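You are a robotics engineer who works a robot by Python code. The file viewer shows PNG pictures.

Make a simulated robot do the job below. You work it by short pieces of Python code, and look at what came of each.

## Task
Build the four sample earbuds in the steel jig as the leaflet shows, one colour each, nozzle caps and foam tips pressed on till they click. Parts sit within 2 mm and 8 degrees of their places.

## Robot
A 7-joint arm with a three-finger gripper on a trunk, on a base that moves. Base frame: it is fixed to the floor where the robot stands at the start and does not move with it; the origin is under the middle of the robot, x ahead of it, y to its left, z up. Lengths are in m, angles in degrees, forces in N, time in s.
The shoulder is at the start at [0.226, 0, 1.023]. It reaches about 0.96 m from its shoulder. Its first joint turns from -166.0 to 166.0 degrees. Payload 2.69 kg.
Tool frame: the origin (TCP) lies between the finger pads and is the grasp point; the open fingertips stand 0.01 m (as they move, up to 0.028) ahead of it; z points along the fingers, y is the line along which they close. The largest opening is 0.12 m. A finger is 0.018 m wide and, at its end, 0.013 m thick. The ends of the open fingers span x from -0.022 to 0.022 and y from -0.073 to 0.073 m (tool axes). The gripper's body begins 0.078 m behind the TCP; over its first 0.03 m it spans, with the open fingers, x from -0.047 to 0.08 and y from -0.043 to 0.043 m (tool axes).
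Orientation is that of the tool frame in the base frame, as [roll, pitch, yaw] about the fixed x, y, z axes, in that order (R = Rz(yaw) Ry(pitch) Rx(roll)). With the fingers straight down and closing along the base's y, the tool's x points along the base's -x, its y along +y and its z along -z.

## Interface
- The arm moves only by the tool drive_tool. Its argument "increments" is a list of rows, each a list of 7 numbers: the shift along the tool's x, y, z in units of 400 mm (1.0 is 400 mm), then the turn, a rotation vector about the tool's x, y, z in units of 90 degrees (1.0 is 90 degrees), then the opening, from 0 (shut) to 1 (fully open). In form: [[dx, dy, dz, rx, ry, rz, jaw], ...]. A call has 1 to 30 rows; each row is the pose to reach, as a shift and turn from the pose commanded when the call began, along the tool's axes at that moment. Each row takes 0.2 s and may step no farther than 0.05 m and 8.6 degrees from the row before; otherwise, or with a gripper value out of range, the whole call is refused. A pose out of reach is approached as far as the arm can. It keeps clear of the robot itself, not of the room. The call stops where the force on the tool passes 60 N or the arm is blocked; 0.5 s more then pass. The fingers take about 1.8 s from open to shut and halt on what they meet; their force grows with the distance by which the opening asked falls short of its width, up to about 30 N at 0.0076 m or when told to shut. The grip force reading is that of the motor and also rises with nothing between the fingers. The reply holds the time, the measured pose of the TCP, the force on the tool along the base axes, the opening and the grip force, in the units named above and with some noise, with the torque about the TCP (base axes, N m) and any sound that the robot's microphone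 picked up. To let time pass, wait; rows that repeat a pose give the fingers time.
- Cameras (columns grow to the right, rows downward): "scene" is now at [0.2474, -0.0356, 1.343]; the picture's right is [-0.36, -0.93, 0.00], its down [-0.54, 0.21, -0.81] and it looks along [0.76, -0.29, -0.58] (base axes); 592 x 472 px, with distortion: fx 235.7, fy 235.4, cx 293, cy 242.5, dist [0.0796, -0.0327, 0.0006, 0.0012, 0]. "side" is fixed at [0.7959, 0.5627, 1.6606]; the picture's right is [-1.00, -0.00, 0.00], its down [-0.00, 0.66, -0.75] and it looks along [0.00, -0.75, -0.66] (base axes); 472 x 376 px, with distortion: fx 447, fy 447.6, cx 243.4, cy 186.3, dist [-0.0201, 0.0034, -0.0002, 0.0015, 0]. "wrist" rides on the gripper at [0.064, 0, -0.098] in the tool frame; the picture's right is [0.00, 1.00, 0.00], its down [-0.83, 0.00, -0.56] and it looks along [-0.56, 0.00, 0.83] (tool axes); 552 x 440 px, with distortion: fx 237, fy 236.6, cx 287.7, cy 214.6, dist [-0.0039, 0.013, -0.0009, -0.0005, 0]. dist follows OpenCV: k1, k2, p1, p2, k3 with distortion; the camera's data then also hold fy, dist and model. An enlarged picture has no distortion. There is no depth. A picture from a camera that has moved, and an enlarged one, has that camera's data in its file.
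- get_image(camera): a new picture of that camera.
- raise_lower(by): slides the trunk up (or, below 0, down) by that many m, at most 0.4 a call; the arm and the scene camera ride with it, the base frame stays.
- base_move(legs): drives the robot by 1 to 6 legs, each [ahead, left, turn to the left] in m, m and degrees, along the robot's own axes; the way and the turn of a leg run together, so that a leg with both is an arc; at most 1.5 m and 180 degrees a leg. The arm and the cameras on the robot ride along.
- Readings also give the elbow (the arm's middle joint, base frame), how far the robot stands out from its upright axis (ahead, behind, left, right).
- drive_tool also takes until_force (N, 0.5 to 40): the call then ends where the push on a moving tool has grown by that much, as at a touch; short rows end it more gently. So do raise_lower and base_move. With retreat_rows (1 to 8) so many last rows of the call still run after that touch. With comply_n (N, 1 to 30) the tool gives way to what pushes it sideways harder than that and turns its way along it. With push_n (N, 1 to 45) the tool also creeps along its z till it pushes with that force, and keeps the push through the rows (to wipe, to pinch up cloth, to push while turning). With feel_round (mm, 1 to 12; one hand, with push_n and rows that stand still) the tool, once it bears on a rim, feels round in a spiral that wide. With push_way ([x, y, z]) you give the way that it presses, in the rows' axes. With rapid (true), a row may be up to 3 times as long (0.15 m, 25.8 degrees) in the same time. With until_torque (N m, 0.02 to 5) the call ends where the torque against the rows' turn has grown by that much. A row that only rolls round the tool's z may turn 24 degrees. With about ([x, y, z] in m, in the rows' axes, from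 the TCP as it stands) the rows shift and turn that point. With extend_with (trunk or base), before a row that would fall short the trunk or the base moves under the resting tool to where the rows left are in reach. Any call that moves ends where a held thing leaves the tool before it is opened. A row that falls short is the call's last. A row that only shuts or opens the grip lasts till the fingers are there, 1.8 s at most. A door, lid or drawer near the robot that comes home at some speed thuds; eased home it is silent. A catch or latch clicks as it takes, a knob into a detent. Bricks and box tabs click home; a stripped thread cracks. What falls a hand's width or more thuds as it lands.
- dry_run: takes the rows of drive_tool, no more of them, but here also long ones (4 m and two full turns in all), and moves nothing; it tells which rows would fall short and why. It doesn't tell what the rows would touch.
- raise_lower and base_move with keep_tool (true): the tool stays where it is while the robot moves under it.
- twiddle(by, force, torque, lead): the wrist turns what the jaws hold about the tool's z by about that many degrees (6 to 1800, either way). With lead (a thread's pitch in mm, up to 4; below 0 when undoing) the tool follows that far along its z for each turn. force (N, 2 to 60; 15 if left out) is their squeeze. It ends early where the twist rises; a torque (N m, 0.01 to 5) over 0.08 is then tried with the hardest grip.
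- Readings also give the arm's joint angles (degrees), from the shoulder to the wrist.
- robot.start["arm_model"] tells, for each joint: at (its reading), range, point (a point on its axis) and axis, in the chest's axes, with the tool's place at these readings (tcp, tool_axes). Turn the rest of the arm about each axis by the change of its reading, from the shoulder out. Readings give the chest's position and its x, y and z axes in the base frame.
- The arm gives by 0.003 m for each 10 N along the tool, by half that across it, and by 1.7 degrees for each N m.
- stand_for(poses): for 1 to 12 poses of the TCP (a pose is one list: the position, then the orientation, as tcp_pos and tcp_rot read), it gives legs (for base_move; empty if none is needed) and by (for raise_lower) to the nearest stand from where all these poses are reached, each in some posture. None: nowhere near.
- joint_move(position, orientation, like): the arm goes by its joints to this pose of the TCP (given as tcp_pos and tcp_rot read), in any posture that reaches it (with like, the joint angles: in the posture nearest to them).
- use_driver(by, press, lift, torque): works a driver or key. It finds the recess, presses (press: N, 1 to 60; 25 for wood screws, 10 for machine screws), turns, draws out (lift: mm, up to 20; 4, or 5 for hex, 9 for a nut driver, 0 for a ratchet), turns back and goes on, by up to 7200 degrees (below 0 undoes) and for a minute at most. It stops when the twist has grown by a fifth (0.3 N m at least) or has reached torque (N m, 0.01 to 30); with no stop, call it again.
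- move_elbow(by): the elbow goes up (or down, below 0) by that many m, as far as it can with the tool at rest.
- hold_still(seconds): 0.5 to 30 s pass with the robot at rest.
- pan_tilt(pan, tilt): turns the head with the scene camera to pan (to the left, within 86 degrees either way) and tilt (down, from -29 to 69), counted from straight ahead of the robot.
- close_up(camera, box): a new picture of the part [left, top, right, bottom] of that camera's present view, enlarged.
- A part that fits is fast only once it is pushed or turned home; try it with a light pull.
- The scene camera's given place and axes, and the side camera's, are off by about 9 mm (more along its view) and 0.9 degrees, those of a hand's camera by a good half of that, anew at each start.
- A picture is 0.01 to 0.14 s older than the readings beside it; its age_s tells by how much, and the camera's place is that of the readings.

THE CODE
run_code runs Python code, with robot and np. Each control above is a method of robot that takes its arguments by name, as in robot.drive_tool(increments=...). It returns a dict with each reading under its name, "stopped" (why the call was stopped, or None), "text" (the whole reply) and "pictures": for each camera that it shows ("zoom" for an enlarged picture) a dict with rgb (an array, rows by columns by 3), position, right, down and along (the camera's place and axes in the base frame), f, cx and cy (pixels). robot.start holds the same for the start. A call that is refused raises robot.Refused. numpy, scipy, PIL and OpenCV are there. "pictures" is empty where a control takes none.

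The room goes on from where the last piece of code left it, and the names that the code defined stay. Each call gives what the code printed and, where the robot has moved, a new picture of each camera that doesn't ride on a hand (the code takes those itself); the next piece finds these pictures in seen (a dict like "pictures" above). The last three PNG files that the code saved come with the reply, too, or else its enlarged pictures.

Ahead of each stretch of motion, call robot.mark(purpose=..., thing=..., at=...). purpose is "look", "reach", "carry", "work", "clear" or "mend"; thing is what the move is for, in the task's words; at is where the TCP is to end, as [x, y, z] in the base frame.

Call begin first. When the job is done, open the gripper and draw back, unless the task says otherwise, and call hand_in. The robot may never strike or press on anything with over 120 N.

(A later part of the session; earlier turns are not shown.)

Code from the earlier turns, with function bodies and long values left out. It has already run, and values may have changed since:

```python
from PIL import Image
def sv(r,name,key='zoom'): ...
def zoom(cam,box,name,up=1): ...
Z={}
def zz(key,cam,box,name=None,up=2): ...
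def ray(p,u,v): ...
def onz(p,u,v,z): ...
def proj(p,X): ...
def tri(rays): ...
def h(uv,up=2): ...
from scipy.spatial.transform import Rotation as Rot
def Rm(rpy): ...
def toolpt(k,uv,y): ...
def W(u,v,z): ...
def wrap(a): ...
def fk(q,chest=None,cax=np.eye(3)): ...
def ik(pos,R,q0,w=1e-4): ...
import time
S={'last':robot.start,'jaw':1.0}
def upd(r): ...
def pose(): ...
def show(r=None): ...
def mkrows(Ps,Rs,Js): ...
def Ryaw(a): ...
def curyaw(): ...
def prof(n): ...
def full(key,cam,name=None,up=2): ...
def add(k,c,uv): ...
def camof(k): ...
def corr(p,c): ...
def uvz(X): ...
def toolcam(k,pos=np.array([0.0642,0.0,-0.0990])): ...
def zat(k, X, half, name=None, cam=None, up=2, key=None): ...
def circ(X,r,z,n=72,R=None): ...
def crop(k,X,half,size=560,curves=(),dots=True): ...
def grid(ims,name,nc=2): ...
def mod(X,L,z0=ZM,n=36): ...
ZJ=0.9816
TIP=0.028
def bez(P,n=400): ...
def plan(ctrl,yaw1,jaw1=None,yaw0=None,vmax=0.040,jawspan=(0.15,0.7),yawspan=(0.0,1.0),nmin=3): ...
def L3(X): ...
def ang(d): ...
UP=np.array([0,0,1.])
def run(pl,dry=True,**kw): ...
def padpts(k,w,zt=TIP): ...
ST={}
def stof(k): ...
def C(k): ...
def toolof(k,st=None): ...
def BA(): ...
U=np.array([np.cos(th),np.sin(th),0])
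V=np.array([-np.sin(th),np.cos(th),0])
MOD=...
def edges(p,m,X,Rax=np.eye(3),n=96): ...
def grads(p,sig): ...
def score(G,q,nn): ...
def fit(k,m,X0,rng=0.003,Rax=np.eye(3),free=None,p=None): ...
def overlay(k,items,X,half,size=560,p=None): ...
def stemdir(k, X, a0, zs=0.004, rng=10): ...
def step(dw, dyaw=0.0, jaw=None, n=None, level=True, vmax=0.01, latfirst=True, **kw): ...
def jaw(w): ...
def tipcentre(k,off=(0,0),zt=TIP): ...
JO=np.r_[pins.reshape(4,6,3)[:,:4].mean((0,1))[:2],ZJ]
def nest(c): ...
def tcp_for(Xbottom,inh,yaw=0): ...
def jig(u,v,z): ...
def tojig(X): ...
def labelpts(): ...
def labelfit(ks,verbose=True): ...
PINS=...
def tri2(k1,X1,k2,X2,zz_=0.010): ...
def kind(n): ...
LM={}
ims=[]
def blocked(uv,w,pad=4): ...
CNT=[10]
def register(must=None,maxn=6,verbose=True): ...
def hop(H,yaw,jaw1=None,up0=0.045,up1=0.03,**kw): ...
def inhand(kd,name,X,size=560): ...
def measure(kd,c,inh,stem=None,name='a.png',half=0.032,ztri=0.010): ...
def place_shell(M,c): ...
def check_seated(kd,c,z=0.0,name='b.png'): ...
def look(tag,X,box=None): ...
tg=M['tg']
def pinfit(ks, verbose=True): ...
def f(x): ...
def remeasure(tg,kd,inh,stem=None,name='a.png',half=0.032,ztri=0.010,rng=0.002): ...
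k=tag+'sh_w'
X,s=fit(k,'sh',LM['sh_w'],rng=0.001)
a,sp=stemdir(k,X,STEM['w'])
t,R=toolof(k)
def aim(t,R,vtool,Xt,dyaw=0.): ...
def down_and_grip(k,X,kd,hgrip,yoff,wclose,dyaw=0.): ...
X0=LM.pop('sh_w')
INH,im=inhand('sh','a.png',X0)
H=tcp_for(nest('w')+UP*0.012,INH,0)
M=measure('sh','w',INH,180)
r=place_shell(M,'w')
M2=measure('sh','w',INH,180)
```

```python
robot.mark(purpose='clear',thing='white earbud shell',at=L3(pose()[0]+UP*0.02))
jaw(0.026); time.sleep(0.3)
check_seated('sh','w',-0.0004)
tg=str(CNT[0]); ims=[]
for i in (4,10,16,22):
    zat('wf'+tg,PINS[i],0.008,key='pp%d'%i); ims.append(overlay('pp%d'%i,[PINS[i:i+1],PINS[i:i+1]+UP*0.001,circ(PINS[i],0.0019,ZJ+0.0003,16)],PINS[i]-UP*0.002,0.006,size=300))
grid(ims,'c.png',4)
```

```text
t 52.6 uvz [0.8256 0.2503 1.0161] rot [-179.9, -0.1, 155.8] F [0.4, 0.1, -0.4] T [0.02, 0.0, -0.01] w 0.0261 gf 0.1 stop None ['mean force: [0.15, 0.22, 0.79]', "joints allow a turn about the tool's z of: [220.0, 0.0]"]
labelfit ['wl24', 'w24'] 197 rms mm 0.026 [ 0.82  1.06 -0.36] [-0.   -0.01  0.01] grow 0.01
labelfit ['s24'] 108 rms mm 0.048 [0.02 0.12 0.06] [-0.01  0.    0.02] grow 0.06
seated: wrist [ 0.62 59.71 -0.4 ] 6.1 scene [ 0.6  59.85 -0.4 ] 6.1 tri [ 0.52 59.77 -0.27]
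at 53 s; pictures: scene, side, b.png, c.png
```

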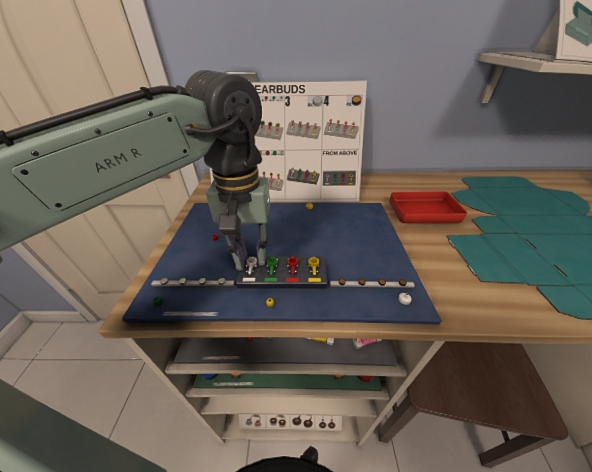

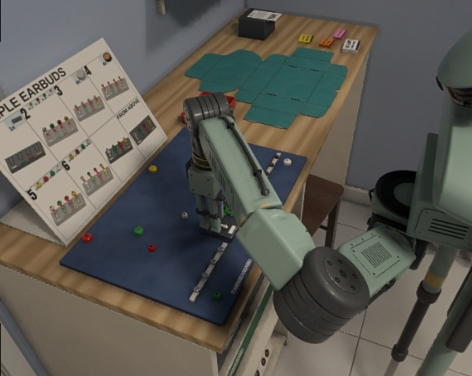

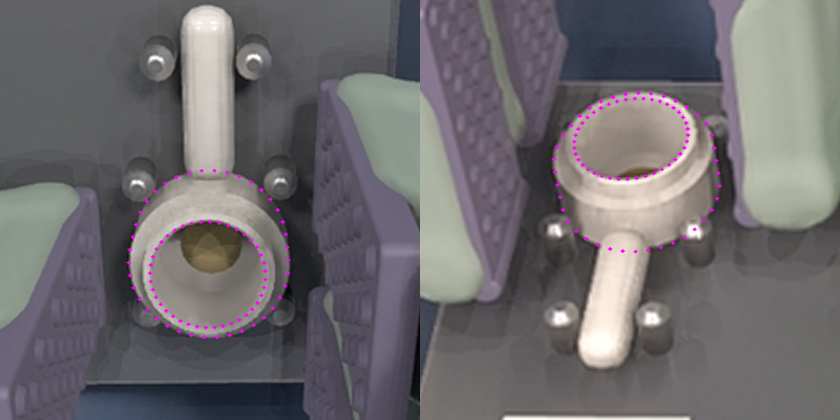

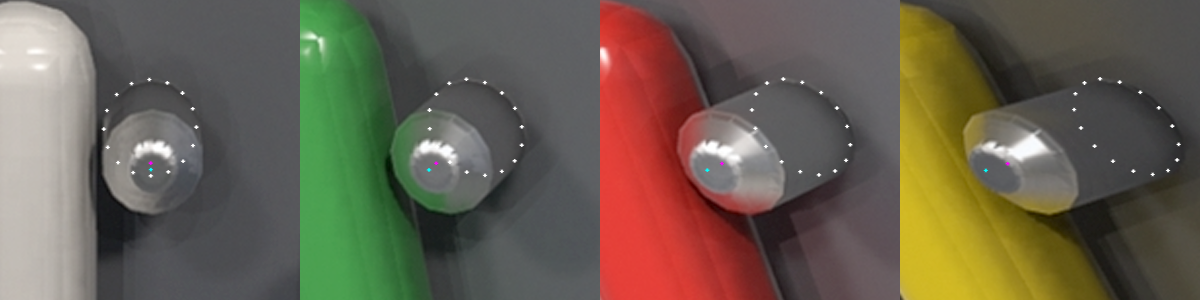

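```python
PINS[:,2]=ZJ+0.0066
def tipeff(w): return 0.0293-(0.0163-w/2)**2/0.124
SEAT={'g':jig(0.1,19.97,-0.4),'y':jig(0.45,-60.34,-0.4),'r':jig(0.55,-19.85,-0.4),'w':jig(0.58,59.77,-0.4)}
for c in SEAT: LM['sh_'+c]=SEAT[c]
def approach(n,label,hclear,w,yaw=0.,up0=0.035,up1=0.02):
    X=LM[n]; top=MOD[kind(n)]['top']/1000
    robot.mark(purpose='reach',thing=label,at=L3(X+UP*0.031))
    r=hop(X+UP*(top+hclear+TIP),yaw,w,up0=up0,up1=up1)
    tag=register(n); k=tag+n
    X,s=fit(k,kind(n),LM[n],rng=0.001); t,R=toolof(k); print('in tool',np.round(R.T@(X-t)*1000,2),r['joint angles'])
    return tag,k,X
tag,k,X=approach('bat3','silver cell',0.013,0.019)
Image.fromarray(Z[tag]['rgb']).resize((828,660),Image.BICUBIC).save('a.png')
zat('s2',X+UP*0.008,0.03,key='s25'); labelfit('s25')
grid([overlay(k,[('bat',X)],X+UP*.004,0.014),overlay('s25',[('bat',X)],X+UP*.004,0.03)],'b.png')
```

```text
t 53.6 uvz [0.7889 0.3054 1.0182] rot [-179.7, 0.2, 156.8] F [0.4, 0.0, -0.2] T [-0.02, -0.02, -0.05] w 0.0192 gf 0.1 stop None ["joints allow a turn about the tool's z of: [210.0, -10.0]"]
register [('bat3', 5.4), ('bat1', 4.1), ('tip_g', 4.1), ('tip_y', 4.8), ('bat0', 4.3), ('sh_g', 4.8)] res mm [-0.03 -0.12  0.01  0.16  0.04  0.   -0.14 -0.13 -0.06  0.12  0.51 -0.02] shift uvz [-1.63  0.45  1.56] vs reading [-0.77 -0.22  1.14] rot [ 0.01 -0.01  0.04]
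in tool [ 0.09 -1.43 46.85] [-87.7, 108.4, 61.3, 120.5, -121.2, -103.1, -39.8]
labelfit ['s25'] 53 rms mm 0.044 [-0.09  0.2   0.26] [-0.01 -0.   -0.  ] grow 0.07
at 54 s; pictures: scene, side, a.png, b.png
```

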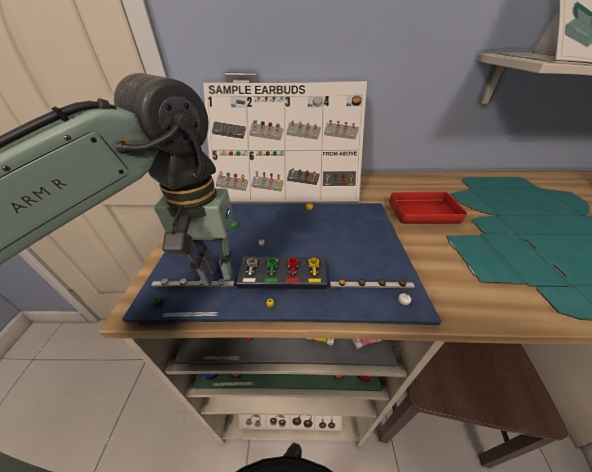

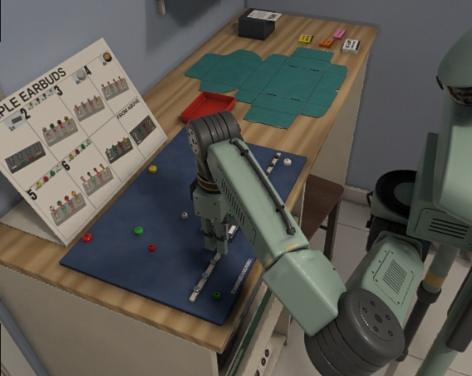

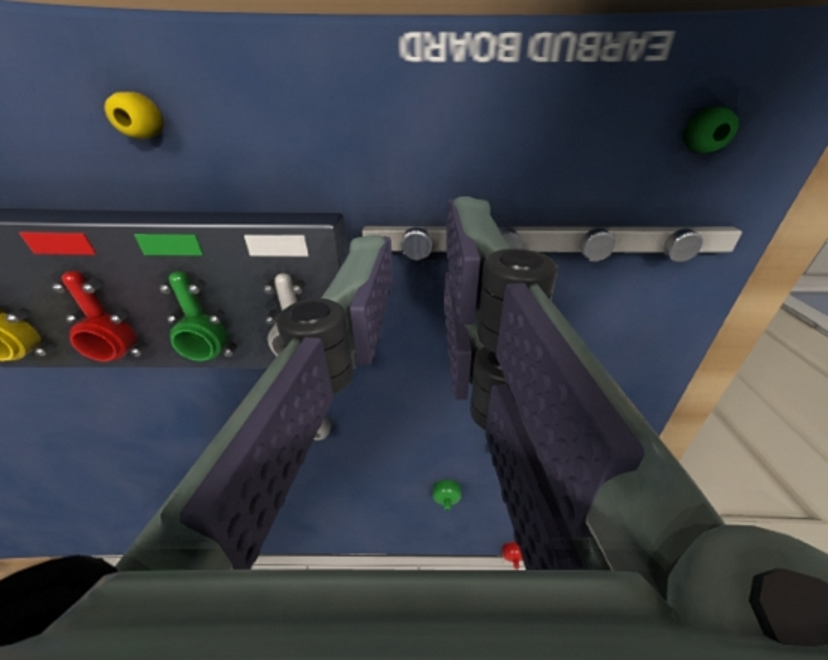

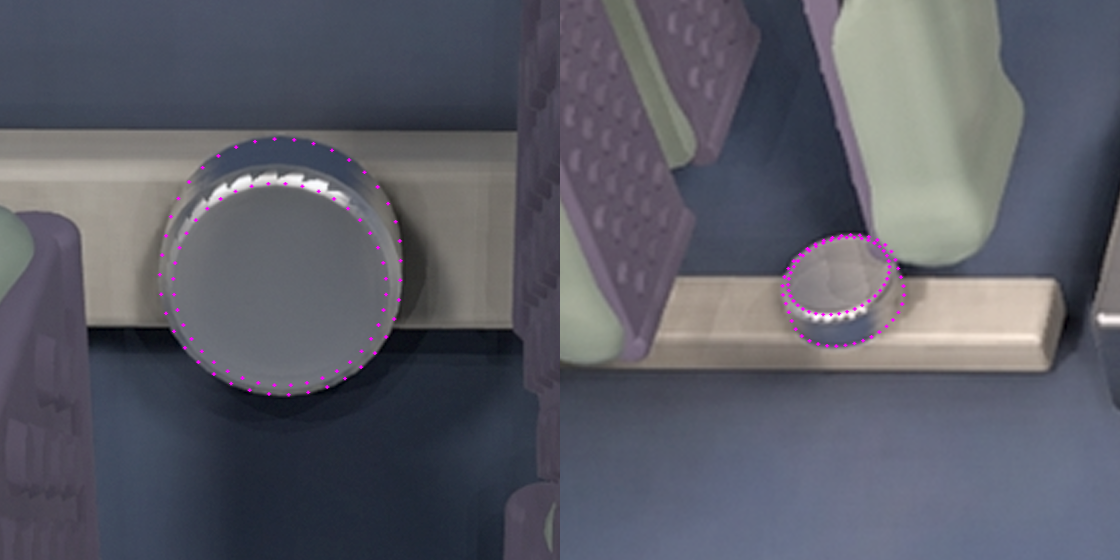

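```python
t,R=toolof(k); print('by parts',tojig(t+R@[0,0,TIP]))
stsave=ST[stof(k)].copy()
zz('wl25','wrist',[0,130,230,200]); labelfit('wl25'); t,R=toolof(k); print('by labels',tojig(t+R@[0,0,TIP]))
Xl,s=fit(k,'bat',LM['bat3'],rng=0.001); print(tojig(Xl),tojig(LM['bat3']))
for n in ('bat1','bat0','tip_g','tip_y','sh_g'):
    Xa,s=fit(tag+n,kind(n),LM[n],rng=0.0015); print(n,tojig(Xa),tojig(LM[n]))
def scene_seats(kd='sh',z=None,name='a.png',cs='wgry',half=0.016):
    CNT[0]+=1; ks='sj%d'%CNT[0]; zz(ks,'scene',[232,228,331,307]); labelfit(ks); ims=[]; out={}
    for c in cs:
        X0=SEAT[c] if z is None else np.r_[SEAT[c][:2],ZJ+z]
        Xb,sb=fit(ks,kd,X0,rng=0.0015); print(c,tojig(Xb),round(sb,1)); out[c]=Xb; ims.append(overlay(ks,[(kd,Xb)],Xb+UP*0.005,half,size=280))
    grid(ims,name,4); return out
scene_seats();
```

```text
by parts [-37.29 113.33   9.74]
labelfit ['wl25'] 108 rms mm 0.032 [ 0.63 -0.49 -1.57] [ 0.   -0.01  0.07] grow 0.05
by labels [-36.95 113.5    9.2 ]
[-37.16 112.01  -9.1 ] [-37.39 111.78  -9.1 ]
bat1 [-37.08 182.98  -9.1 ] [-37.06 183.15  -9.1 ]
bat0 [-36.95 216.65  -9.1 ] [-36.99 216.84  -9.1 ]
tip_g [-76.23 212.54 -16.1 ] [-76.4  212.39 -16.1 ]
tip_y [-79.55  18.68 -16.1 ] [-79.74  18.27 -16.1 ]
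sh_g [ 0.07 20.1  -0.4 ] [ 0.1  19.97 -0.4 ]
labelfit ['sj26'] 144 rms mm 0.044 [-0.14  0.24  0.58] [-0.01  0.    0.02] grow 0.06
w [ 0.57 59.89 -0.4 ] 6.9
g [ 0.08 20.07 -0.4 ] 6.4
r [  0.53 -19.87  -0.4 ] 7.1
y [  0.49 -60.28  -0.4 ] 8.1
at 54 s; pictures: a.png
```

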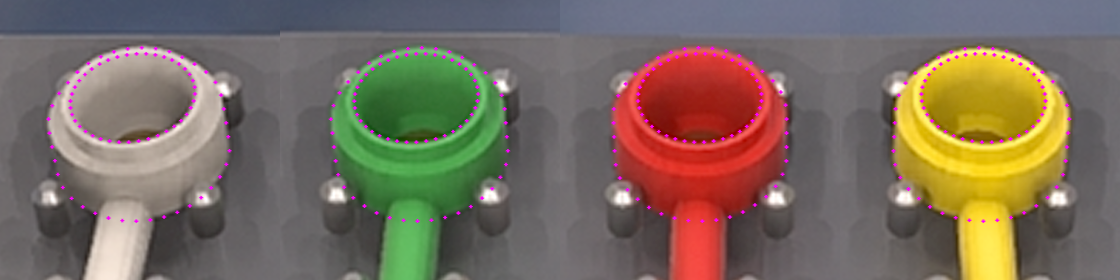

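```python
LM['bat3']=Xl
r=down_and_grip(k,Xl,'bat',0.0024,0.0008,0.0068)
def inhand2(kd,X,labels=None,size=520,half=0.018):
    tag=register(None,verbose=False)
    if labels:
        zz(tag+'l','wrist',labels); labelfit(tag+'l')
    zz(tag+'c','wrist',[232,130,324,220]); t,R=toolof(tag+'c')
    X,s=fit(tag+'c',kd,X,rng=0.0015); v=R.T@(X-t); print('in hand',np.round(v*1000,2),round(s,1))
    return v,overlay(tag+'c',[(kd,X)],X+UP*0.003,half,size=size)
X0=LM.pop('bat3'); INH,im=inhand2('bat',X0,[0,130,230,200]); grid([im],'b.png',1)
```

```text
descend [ -0.1   -2.44 -15.9 ] tilt [ 0.37  0.1  -0.  ]
t 54.5 uvz [0.7871 0.3016 1.002 ] rot [179.7, -0.4, 156.7] F [-0.3, 0.0, -0.9] T [-0.01, 0.03, 0.0] w 0.0192 gf 0.1 stop None ["joints allow a turn about the tool's z of: [220.0, -20.0]"]
t 55.3 uvz [0.7872 0.3016 1.0021] rot [179.7, -0.4, 156.7] F [0.0, 0.1, 0.2] T [-0.01, 0.01, 0.04] w 0.0101 gf 10.5 stop None ['mean force: [-0.13, -0.3, 0.07]', "joints allow a turn about the tool's z of: [220.0, -20.0]"]
labelfit ['r27l'] 95 rms mm 0.029 [ 0.9   0.54 -0.31] [-0.   -0.01  0.01] grow 0.04
in hand [-0.59  0.45 30.4 ] 4.4
at 55 s; pictures: scene, side, b.png
```

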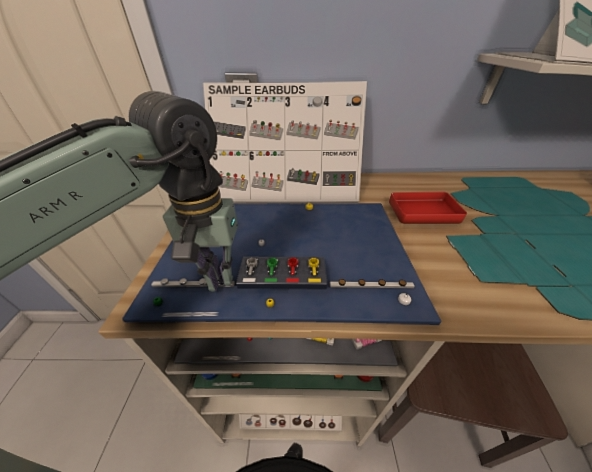

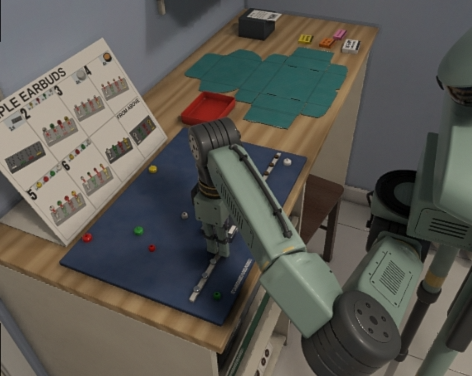

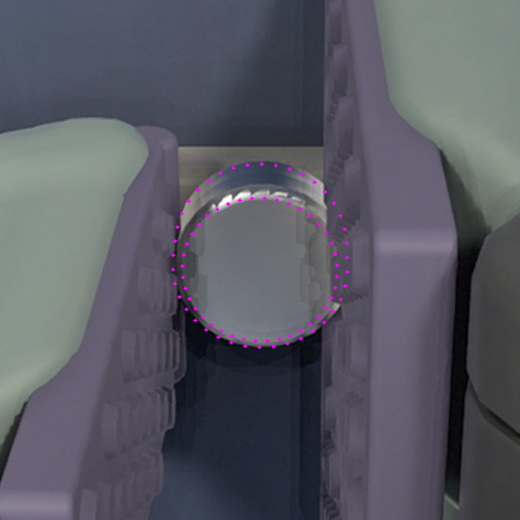

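```python
def aim(t,R,vtool,Xt,dyaw=0.,gain=0.55):
    rv=gain*np.cross(R[:,2],-UP); S['tiltfix']=rv
    Rn=Rot.from_rotvec(rv+np.array([0,0,np.radians(dyaw)])).as_matrix()@R
    return Xt-Rn@np.array(vtool)-t
STACK={c:0.0117 for c in 'wgry'}
def clearance(pl,held=None):
    # least height of fingertips / held part over anything they pass, leaving out what they start or end at
    Ps,Rs,Js,_,_=pl; p0,R0=pose(); Ps=np.vstack([p0,Ps]); Rs=[R0]+list(Rs); worst=(9,None)
    w=max(S['last']['grip_width'],max(Js)*0.12)
    fp=[(x,-w/2-y) for x in np.linspace(-.009,.009,4) for y in (0,.007,.014)]+[(x,w/2+y) for x in np.linspace(-.022,.022,9) for y in (0,.007,.014)]
    pts=np.array([(x,y,0.0293) for x,y in fp]+([(held[0]*np.cos(a),held[0]*np.sin(a),held[1]) for a in np.arange(8)*np.pi/4] if held else []))
    obs=[(X[:2],0.0105 if kind(n) in('sh','cap') else 0.0072,X[2]+MOD[kind(n)]['top']/1000,n) for n,X in LM.items() if np.linalg.norm(uvz(X-JO)[:2]/[0.035,0.085],np.inf)>1]+[(nest(c)[:2],0.0105,ZJ+STACK[c],c) for c in STACK]
    for i in range(len(Ps)-1):
        for a in (0.25,0.5,0.75,1):
            P=Ps[i]*(1-a)+Ps[i+1]*a
            if min(np.linalg.norm((P-Ps[0])[:2]),np.linalg.norm((P-Ps[-1])[:2]))<0.0015: continue
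            Q=P+pts@Rs[i+1].T
            for c,rr,z,n in obs:
                m=np.linalg.norm(Q[:,:2]-c,axis=1)<rr+0.001
                if m.any() and Q[m,2].min()-z<worst[0]: worst=(Q[m,2].min()-z,n,i)
            J=(Q-JO); m=(np.abs(J@U+0.0125)<0.036)&(np.abs(J@V)<0.084)
            if m.any() and Q[m,2].min()-ZJ-0.007<worst[0]: worst=(Q[m,2].min()-ZJ-0.007,'jig',i)
    return worst
def hop(H,yaw,jaw1=None,up0=0.045,up1=0.03,held=None,**kw):
    p0=pose()[0]; kw.setdefault('yawspan',(0.15,0.95)); kw.setdefault('jawspan',(0.3,0.7)); kw.setdefault('nmin',7)
    for extra in (0,0.008,0.016,0.025,0.035):
        zt=max(p0[2]+up0,H[2]+up1)+extra
        ctrl=[np.r_[p0[:2],p0[2]+0.8*(zt-p0[2])],np.r_[p0[:2],zt],np.r_[H[:2],zt],H]
        pl=plan(ctrl,yaw,jaw1,**kw); cl=clearance(pl,held)
        if cl[0]>0.005: break
    print('rows',len(pl[0]),'clear',round(cl[0]*1000,1),cl[1:],'extra',extra); assert cl[0]>0.003
    r=run(pl); time.sleep(0.5); return r
RIM=0.0116
def rim(c): return np.r_[SEAT[c][:2],ZJ+RIM]
H=tcp_for(rim('w')+UP*0.007,INH,0)
robot.mark(purpose='carry',thing='silver cell',at=L3(H-UP*0.0085))
hop(H,0.0,up0=0.05,up1=0.02,held=(0.006,INH[2]))
M=measure('bat','w',INH,half=0.024,ztri=0.004)
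```

```text
rows 7 clear 10.9 ('w', 6) extra 0
t 57.2 uvz [0.8258 0.2506 1.0308] rot [-179.9, 0.0, 157.3] F [-0.9, -0.4, -0.6] T [0.02, -0.03, 0.01] w 0.0101 gf 10.6 stop None ["joints allow a turn about the tool's z of: [220.0, 0.0]"]
labelfit ['wl28', 'w28'] 216 rms mm 0.029 [ 1.26  0.99 -0.41] [-0.    0.03 -0.04] grow 0.01
labelfit ['s28'] 108 rms mm 0.051 [0.05 0.06 0.  ] [-0.01  0.    0.01] grow 0.07
guess [ 2.14 59.97 18.78] wrist [ 1.97 59.77 18.78] 4.5 scene [ 1.7  59.89 18.78] 4.2 tri [ 1.99 59.86 18.58] in hand [-0.42  0.25 30.4 ] tip [ 1.55 59.52 21.18] axis [-0.02 -0.15]
at 57 s; pictures: scene, side, a.png
```

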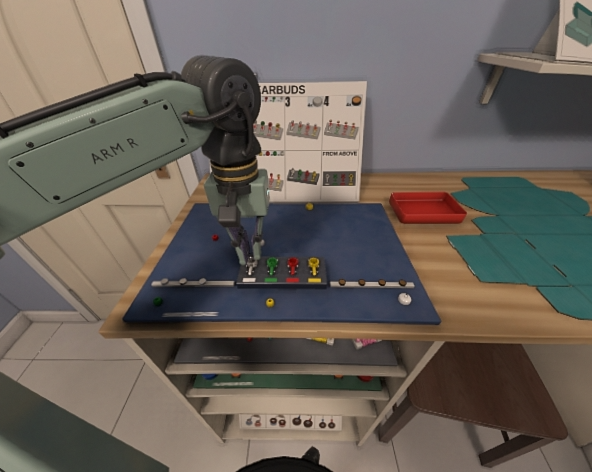

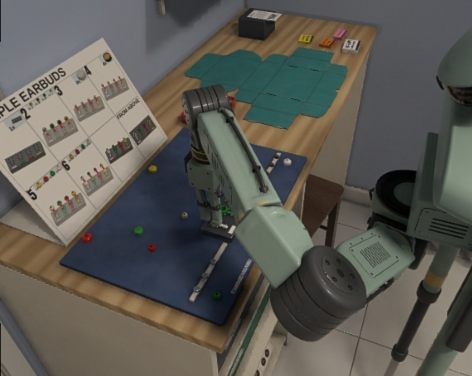

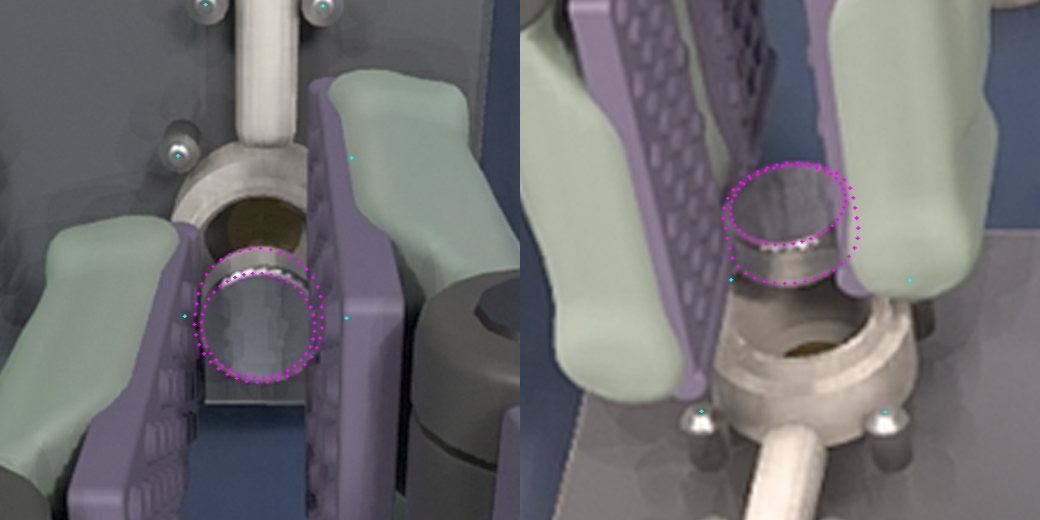

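```python
def lower_disc(M,c,kd,gap=0.0007):
    cur=(M['Xa']+M['Xt'])/2; dw=rim(c)-cur; tipz=(M['t']+M['R']@[0,0,tipeff(0.0101)])[2]; dw[2]=ZJ+RIM+gap-tipz; print('lower',np.round(uvz(dw)*1000,2))
    r=step(dw,vmax=0.004,until_force=2.5); time.sleep(0.3); return r
lower_disc(M,'w','bat')
M2=measure('bat','w',INH,half=0.02,ztri=0.004)
```

```text
lower [-1.4  -0.04 -8.6 ]
t 58.2 uvz [0.8255 0.2506 1.0215] rot [-179.8, 0.1, 157.3] F [-0.1, -0.9, 0.7] T [0.02, 0.01, -0.01] w 0.0101 gf 10.0 stop None ["joints allow a turn about the tool's z of: [220.0, -10.0]"]
labelfit ['wl29', 'w29'] 206 rms mm 0.027 [ 0.55  0.45 -1.83] [-0.   -0.01  0.01] grow 0.01
labelfit ['s29'] 108 rms mm 0.05 [ 0.07  0.1  -0.  ] [-0.01  0.    0.  ] grow 0.07
guess [ 0.73 60.06 10.48] wrist [ 0.6  60.2  10.48] 4.9 scene [ 0.94 60.35 10.48] 3.6 tri [ 0.34 60.2  11.07] in hand [-0.47  0.6  30.4 ] tip [ 0.13 59.61 12.87] axis [ 0.18 -0.2 ]
at 58 s; pictures: scene, side, a.png
```

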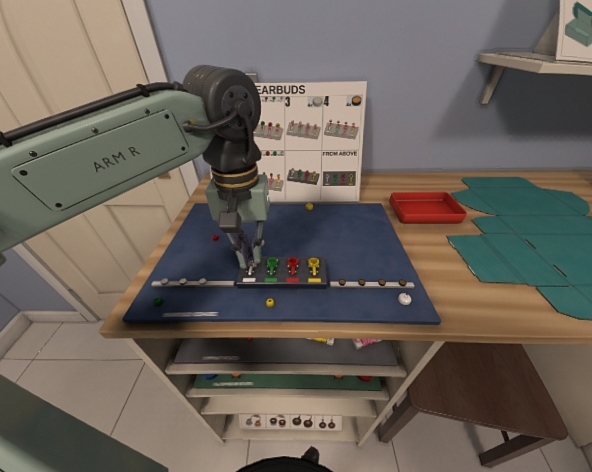

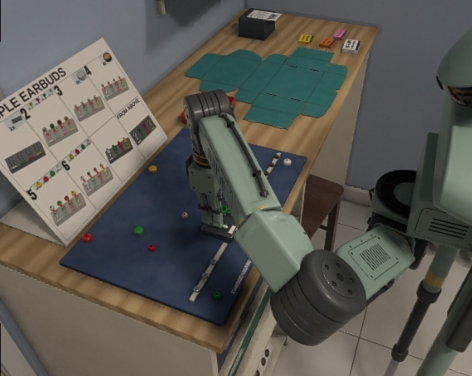

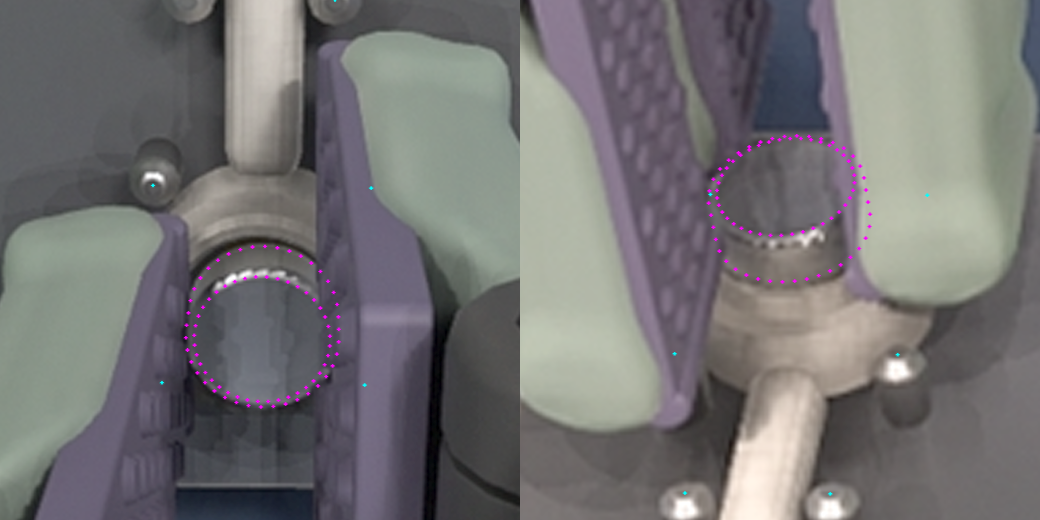

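```python
robot.mark(purpose='clear',thing='silver cell',at=L3(pose()[0]+UP*0.02))
jaw(0.019); time.sleep(0.5)
def check_disc(kd,c,z,name='b.png'):
    CNT[0]+=1; tg=str(CNT[0]); look(tg,nest(c)+UP*0.008); Xg=np.r_[SEAT[c][:2],ZJ+z]
    zat('wf'+tg,rim(c),0.013,key='wz'+tg)
    top=dict(c=MOD[kd]['c']+[(6,MOD[kd]['top']-0.3)],s=None)
    Xa,sa=fit('wz'+tg,top,Xg,rng=0.0012); Xb,sb=fit('s'+tg,top,Xg,rng=0.0012); Xt,e=tri2('wz'+tg,Xa,'s'+tg,Xb,MOD[kd]['top']/1000)
    print('disc: wrist',tojig(Xa),round(sa,1),'scene',tojig(Xb),round(sb,1),'tri',tojig(Xt))
    grid([overlay(k+tg,[(dict(c=top['c'][:1]),X),(dict(c=[(7,12)]),SEAT[c])],rim(c)-UP*0.002,0.013,size=460) for k,X in (('wz',Xa),('s',Xb))],name); return Xa,Xb,Xt
check_disc('bat','w',0.002);
```

```text
t 58.8 uvz [0.8256 0.2506 1.0214] rot [-179.8, 0.1, 157.3] F [-0.4, -0.5, 0.0] T [0.0, -0.01, -0.04] w 0.0187 gf 0.1 stop None ['mean force: [-0.34, -0.18, -0.15]', "joints allow a turn about the tool's z of: [220.0, -10.0]"]
labelfit ['wl30', 'w30'] 205 rms mm 0.029 [ 0.59  0.5  -1.83] [-0.   -0.01  0.01] grow 0.01
labelfit ['s30'] 108 rms mm 0.06 [0.08 0.08 0.  ] [-0.01  0.    0.01] grow 0.07
disc: wrist [ 0.92 60.2   2.  ] 4.1 scene [ 0.76 59.13  2.  ] 3.8 tri [ 1.72 59.8   0.71]
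at 59 s; pictures: scene, side, b.png
```

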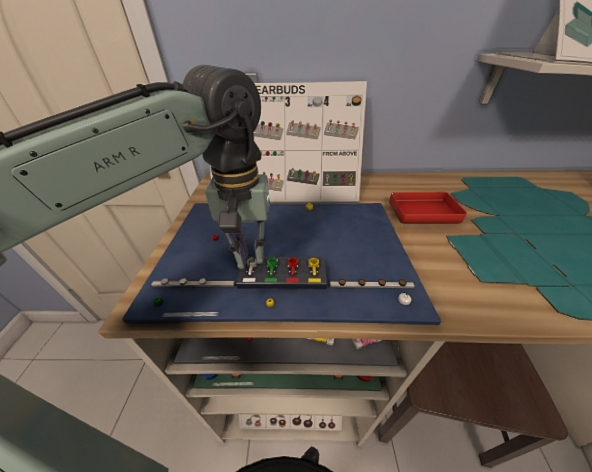

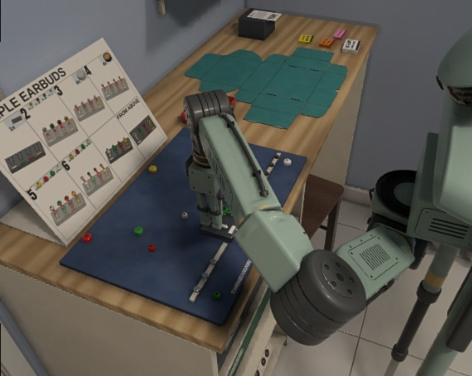

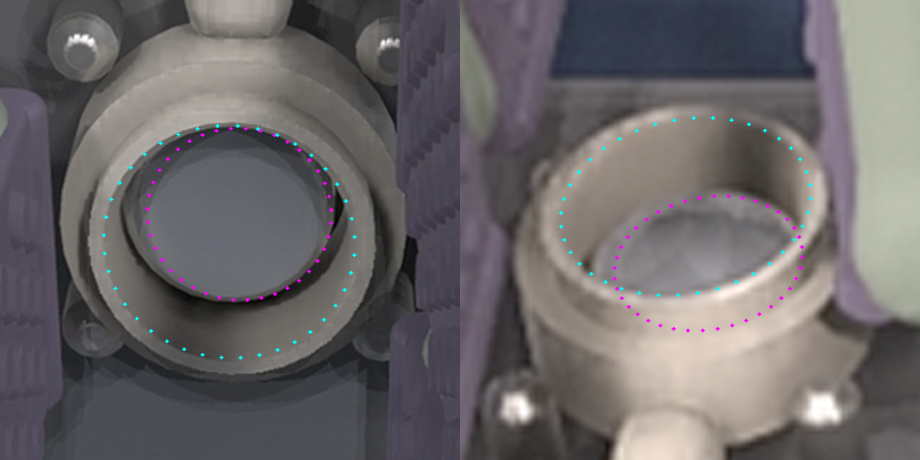

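```python
LM['bat1']=jig(-37.07,183.03,-9.1); LM['bat0']=jig(-36.97,216.7,-9.1); LM['tip_g']=jig(-76.3,212.5,-16.1); LM['tip_y']=jig(-79.62,18.5,-16.1); LM['bat2']=jig(-37.1,147.0,-9.1)
def trylabels(tag,minpts=70):
    pc=C(tag); A=labelpts()[0]; q=proj(pc,A); ok=(q[:,0]>3)&(q[:,0]<549)&(q[:,1]>3)&(q[:,1]<370)
    if ok.sum()<45: return False
    lo=np.maximum(q[ok].min(0)-12,0); hi=np.minimum(q[ok].max(0)+12,[552,440]); old=ST[stof(tag)].copy(); t0_=toolof(tag)[0]
    zz(tag+'L','wrist',[float(lo[0]),float(lo[1]),float(hi[0]),float(hi[1])])
    try: labelfit(tag+'L')
    except Exception as e: ST[stof(tag)]=old; return False
    d=toolof(tag)[0]-t0_; print('labels minus parts',np.round(uvz(d)*1000,2),int(ok.sum()))
    if np.linalg.norm(d)>0.002: ST[stof(tag)]=old; return False
    wgt=0.8 if ok.sum()>=minpts else 0.4
    ST[stof(tag)]=wgt*ST[stof(tag)]+(1-wgt)*old; return True
def fetch_disc(n,c,label,hgrip):
    kd=kind(n); tag,k,X=approach(n,label,0.013,0.019)
    trylabels(tag); X,s=fit(k,kd,LM[n],rng=0.001); t,R=toolof(k); v=R.T@(X-t); print('in tool',np.round(v*1000,2),round(s,1))
    assert np.abs(v[:2]).max()<0.005 and s>3.5
    r=down_and_grip(k,X,kd,hgrip,0.0007,0.0068)
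    X0=LM.pop(n); tag=register(None,verbose=False); trylabels(tag)
    zz(tag+'c','wrist',[232,130,324,220]); t,R=toolof(tag+'c')
    X,s=fit(tag+'c',kd,X0,rng=0.0015); inh=R.T@(X-t); print('in hand',np.round(inh*1000,2),round(s,1))
    grid([overlay(tag+'c',[(kd,X)],X+UP*0.003,0.018,size=400)],'b.png',1)
    assert 0.009<r['grip_width']<0.0115 and abs(inh[2]-0.028-hgrip)<0.0013
    H=tcp_for(rim(c)+UP*0.007,inh,0)
    robot.mark(purpose='carry',thing=label,at=L3(H-UP*0.0085))
    hop(H,0.0,up0=0.05,up1=0.02,held=(0.006,inh[2]))
    return inh,measure(kd,c,inh,half=0.024,ztri=0.004)
INH,M=fetch_disc('bat2','g','silver cell',0.0025)
```

```text
rows 7 clear 12.8 ('w', 1) extra 0
t 60.6 uvz [0.7884 0.3393 1.0195] rot [179.8, 0.2, 157.2] F [1.1, 0.0, 1.2] T [0.04, -0.03, -0.02] w 0.0187 gf 0.1 stop None ["joints allow a turn about the tool's z of: [210.0, -20.0]"]
register [('bat2', 5.4), ('tip_g', 4.6), ('bat0', 4.4), ('sh_w', 6.0), ('sh_g', 4.8), ('tip_r', 6.7)] res mm [-0.19 -0.02  0.05 -0.02  0.04 -0.   -0.03  0.01  0.09  0.01 -0.02  0.02] shift uvz [-0.18 -0.15  1.32] vs reading [-0.47  0.9   0.21] rot [-0.    0.01 -0.  ]
in tool [-0.36 -1.24 47.21] [-90.2, 106.9, 61.7, 118.0, -118.9, -105.2, -35.0]
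labelfit ['r31L'] 72 rms mm 0.018 [-0.55  0.49 -0.51] [-0.   -0.01  0.  ] grow 0.02
labels minus parts [ 0.3  -0.42 -0.62] 72
in tool [-0.17 -1.2  46.72] 5.4
descend [  0.28  -1.94 -16.21] tilt [ 0.06  0.08 -0.  ]
t 61.6 uvz [0.7889 0.3381 1.0027] rot [179.9, 0.1, 157.3] F [-0.1, -0.3, -0.6] T [-0.03, 0.02, -0.03] w 0.0187 gf 0.1 stop None ["joints allow a turn about the tool's z of: [210.0, -30.0]"]
t 62.5 uvz [0.7883 0.3375 1.0055] rot [179.8, 0.1, 157.3] F [0.2, 1.2, 3.7] T [0.01, 0.03, 0.0] w 0.0037 gf 0.0 stop None ['mean force: [0.13, -0.01, 1.06]', "joints allow a turn about the tool's z of: [210.0, -30.0]"]
labelfit ['r32L'] 70 rms mm 0.03 [-1.26  0.22  0.26] [-0.   -0.    0.02] grow 0.04
labels minus parts [-0.12  0.16 -0.  ] 69
in hand [-1.68  2.88 33.03] 2.2
Traceback (most recent call last):
  File "code52", line 28, in <module>
    INH,M=fetch_disc('bat2','g','silver cell',0.0025)
          ~~~~~~~~~~^^^^^^^^^^^^^^^^^^^^^^^^^^^^^^^^^
  File "code52", line 23, in fetch_disc
    assert 0.009<r['grip_width']<0.0115 and abs(inh[2]-0.028-hgrip)<0.0013
           ^^^^^^^^^^^^^^^^^^^^^^^^^^^^^^^^^^^^^^^^^^^^^^^^^^^^^^^^^^^^^^^
AssertionError
at 63 s; pictures: scene, side, b.png
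```

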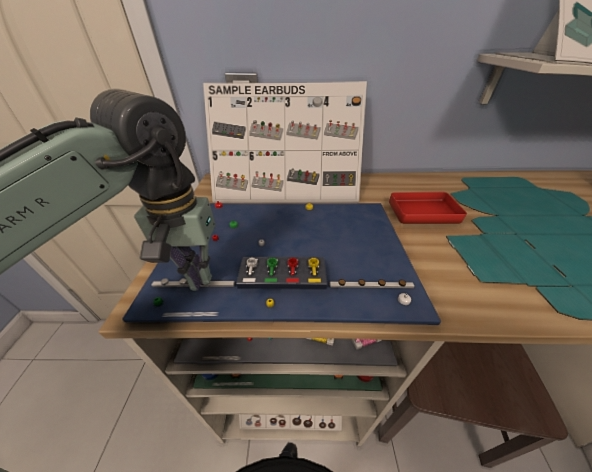

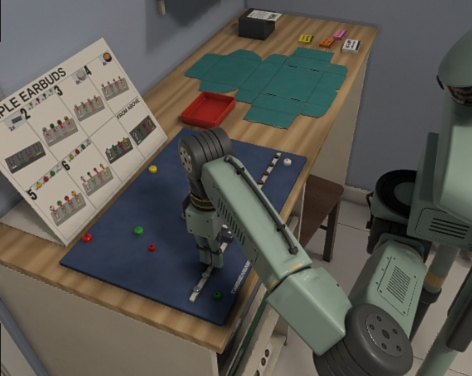

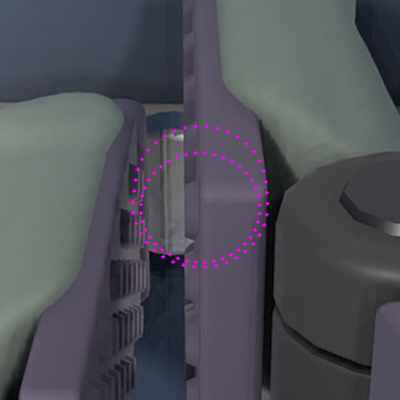

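```python
X0=jig(-37.1,147.0,-9.1)
full('w33','wrist'); zz('w33c','wrist',[232,130,324,220],'a.png',1.5); zat('s2',X0+UP*0.005,0.02,'b.png',key='s33',up=1.5)
full('d33','side'); zat('d33',X0+UP*0.005,0.03,'c.png',key='d33c',up=1.5)
print(tojig(toolof('w33c')[0]+toolof('w33c')[1]@[0,0,TIP]))
```

```text
[-37.6  145.54  -4.09]
at 63 s; pictures: a.png, b.png, c.png
```

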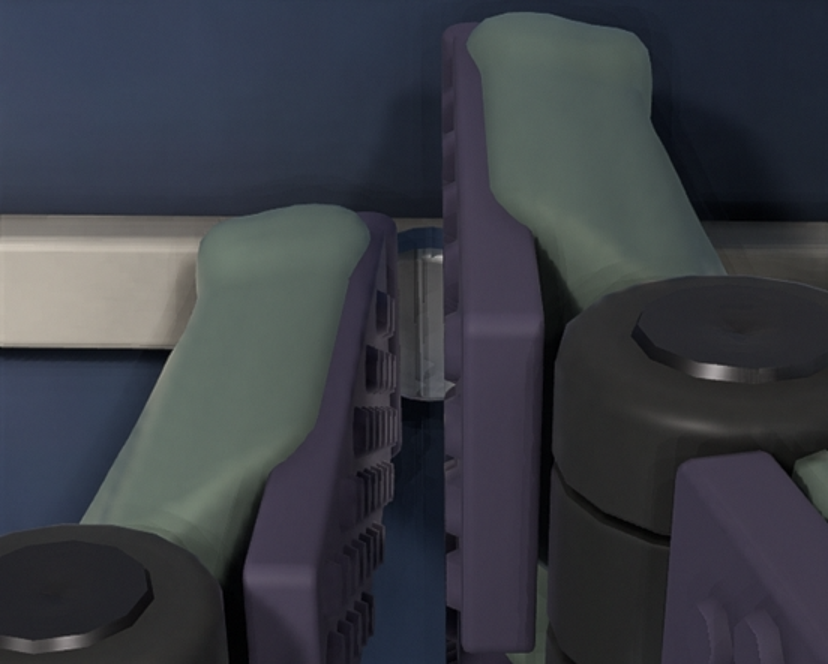

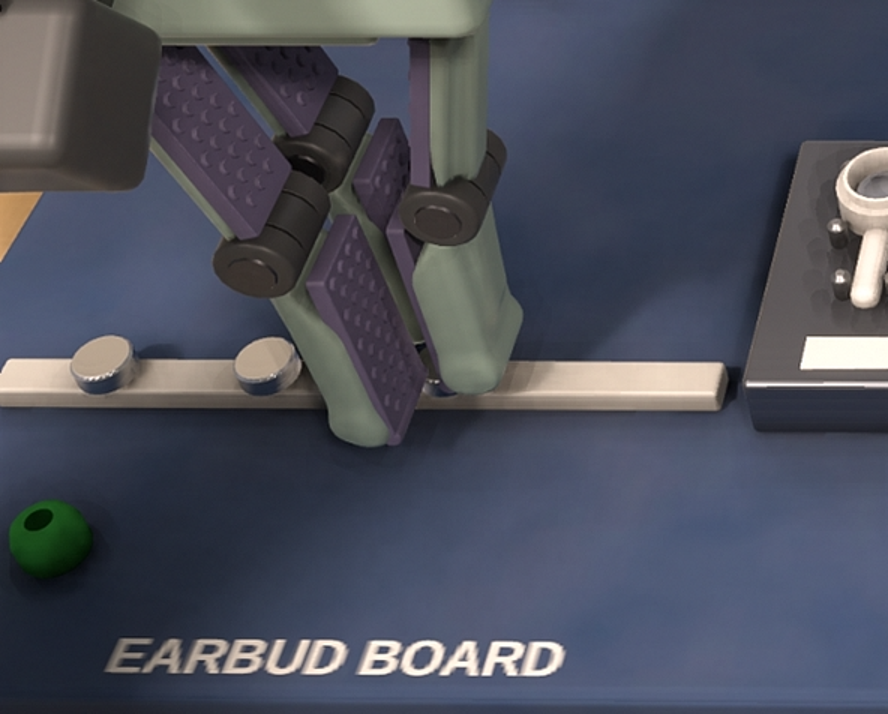

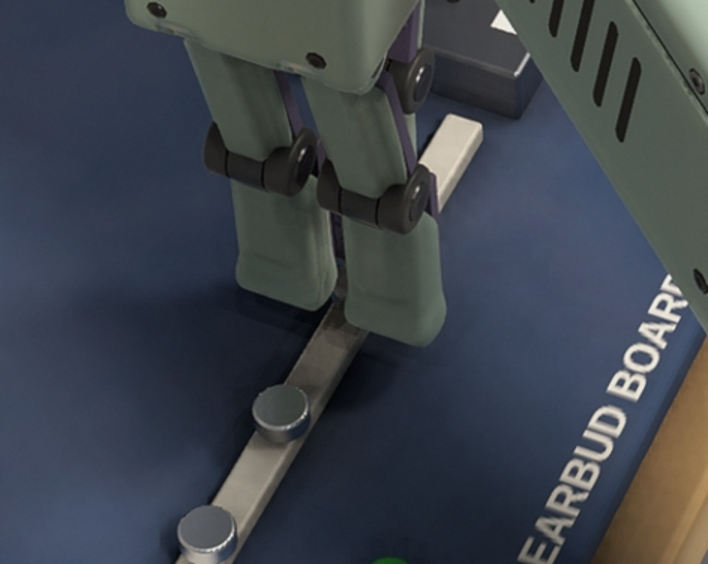

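```python
robot.mark(purpose='mend',thing='silver cell',at=L3(X0+UP*0.0293))
p0,R0=pose()
r=upd(robot.drive_tool(increments=mkrows([p0+UP*z for z in (0.003,0.006,0.007,0.007)],[R0]*4,[0.0068/0.12,0.0068/0.12,0.018/0.12,0.018/0.12]))); S['jaw']=0.15; show(r); time.sleep(0.5)
LM['bat2']=X0
tag=register('bat2'); k=tag+'bat2'; trylabels(tag); X,s=fit(k,'bat',X0,rng=0.002); t,R=toolof(k); print(tojig(X),np.round(R.T@(X-t)*1000,2),s)
zat('s2',X0+UP*0.005,0.02,key='s34')
grid([overlay(k,[('bat',X)],X+UP*.004,0.014),overlay('s34',[('bat',X)],X+UP*.004,0.025)],'b.png')
```

```text
t 63.3 uvz [0.7883 0.3376 1.0058] rot [179.8, 0.1, 157.3] F [0.5, 0.0, 2.0] T [-0.01, 0.02, -0.01] w 0.0063 gf 0.1 stop stopped in row 2: the held thing left the tool; the commanded pose is now the measured one ["joints allow a turn about the tool's z of: [210.0, -30.0]", 'stopped in row 2: the held thing left the tool; the commanded pose is now the measured one']
register [('bat2', 2.7), ('tip_g', 3.9), ('bat0', 4.3), ('sh_w', 5.8), ('sh_g', 4.3), ('tip_r', 6.4)] res mm [ 1.27 -0.05 -0.04  0.01  0.04  0.12 -0.04  0.04 -0.02 -0.04 -0.17 -0.06] shift uvz [ 0.37 -1.37 -0.14] vs reading [-0.39 -0.32  0.07] rot [ 0.   -0.02  0.03]
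labelfit ['r33L'] 70 rms mm 0.03 [-1.29  0.14  0.26] [-0.   -0.    0.02] grow 0.04
labels minus parts [-0.09  0.08 -0.  ] 71
[-37.14 145.81  -9.1 ] [-0.51  0.07 33.37] 2.7444872805026144
at 63 s; pictures: scene, side, b.png
```

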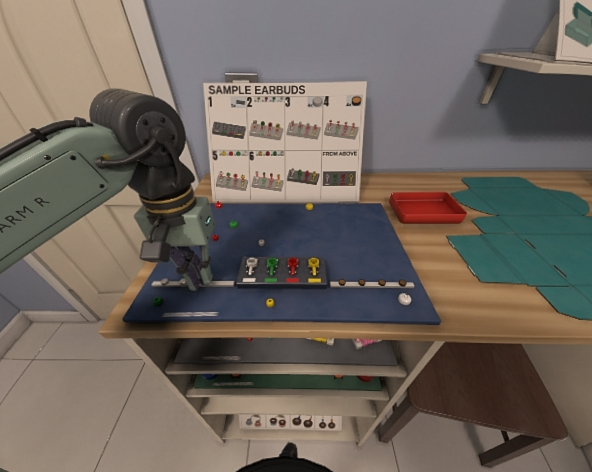

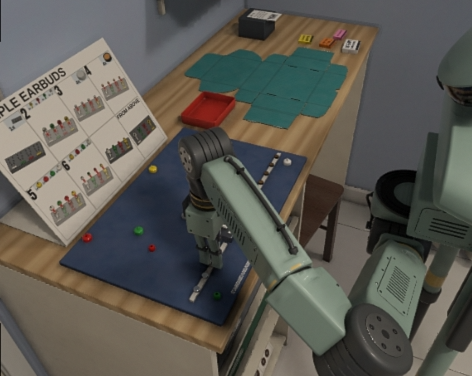

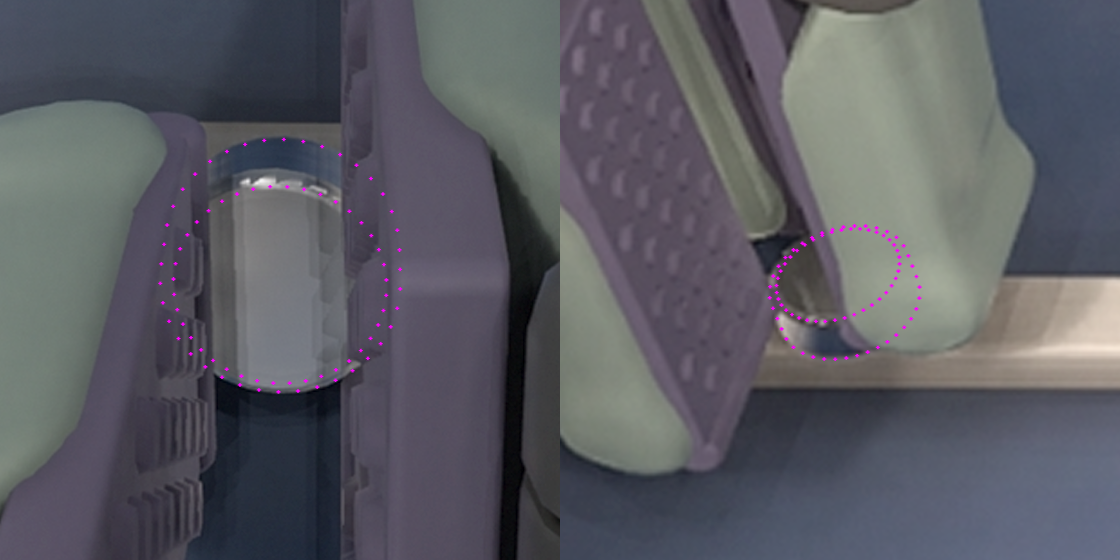

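```python
p0,R0=pose()
r=upd(robot.drive_tool(increments=mkrows([p0+UP*z for z in (0.002,0.003,0.003)],[R0]*3,[0.0068/0.12,0.0175/0.12,0.0175/0.12]))); S['jaw']=0.0175/0.12; show(r); time.sleep(0.5)
LM['bat2']=X
tag=register('bat2'); k=tag+'bat2'; trylabels(tag); X,s=fit(k,'bat',X0,rng=0.002); t,R=toolof(k); print(tojig(X),np.round(R.T@(X-t)*1000,2),s)
zat('s2',X0+UP*0.005,0.02,key='s34')
grid([overlay(k,[('bat',X)],X+UP*.004,0.014),overlay('s34',[('bat',X)],X+UP*.004,0.025)],'b.png')
```

```text
t 64.1 uvz [0.7879 0.3368 1.0074] rot [179.8, 0.1, 157.3] F [0.4, 0.5, -0.3] T [0.0, 0.0, 0.0] w 0.0177 gf 0.1 stop None ["joints allow a turn about the tool's z of: [210.0, -30.0]"]
register [('bat2', 5.8), ('tip_g', 4.2), ('bat0', 4.4), ('sh_w', 5.8), ('sh_g', 4.6), ('tip_r', 6.4)] res mm [-0.08  0.05  0.11 -0.04  0.08  0.06 -0.01  0.02  0.03  0.05 -0.13 -0.26] shift uvz [-0.58  0.99  1.25] vs reading [-0.1   0.53  0.85] rot [0.03 0.   0.01]
labelfit ['r34L'] 72 rms mm 0.025 [ 0.86  0.22 -1.12] [-0.   -0.01  0.  ] grow 0.03
labels minus parts [ 0.13 -0.15 -0.2 ] 72
[-37.15 145.8   -9.1 ] [-0.33  0.22 35.6 ] 5.4612013402687785
at 64 s; pictures: scene, side, b.png
```

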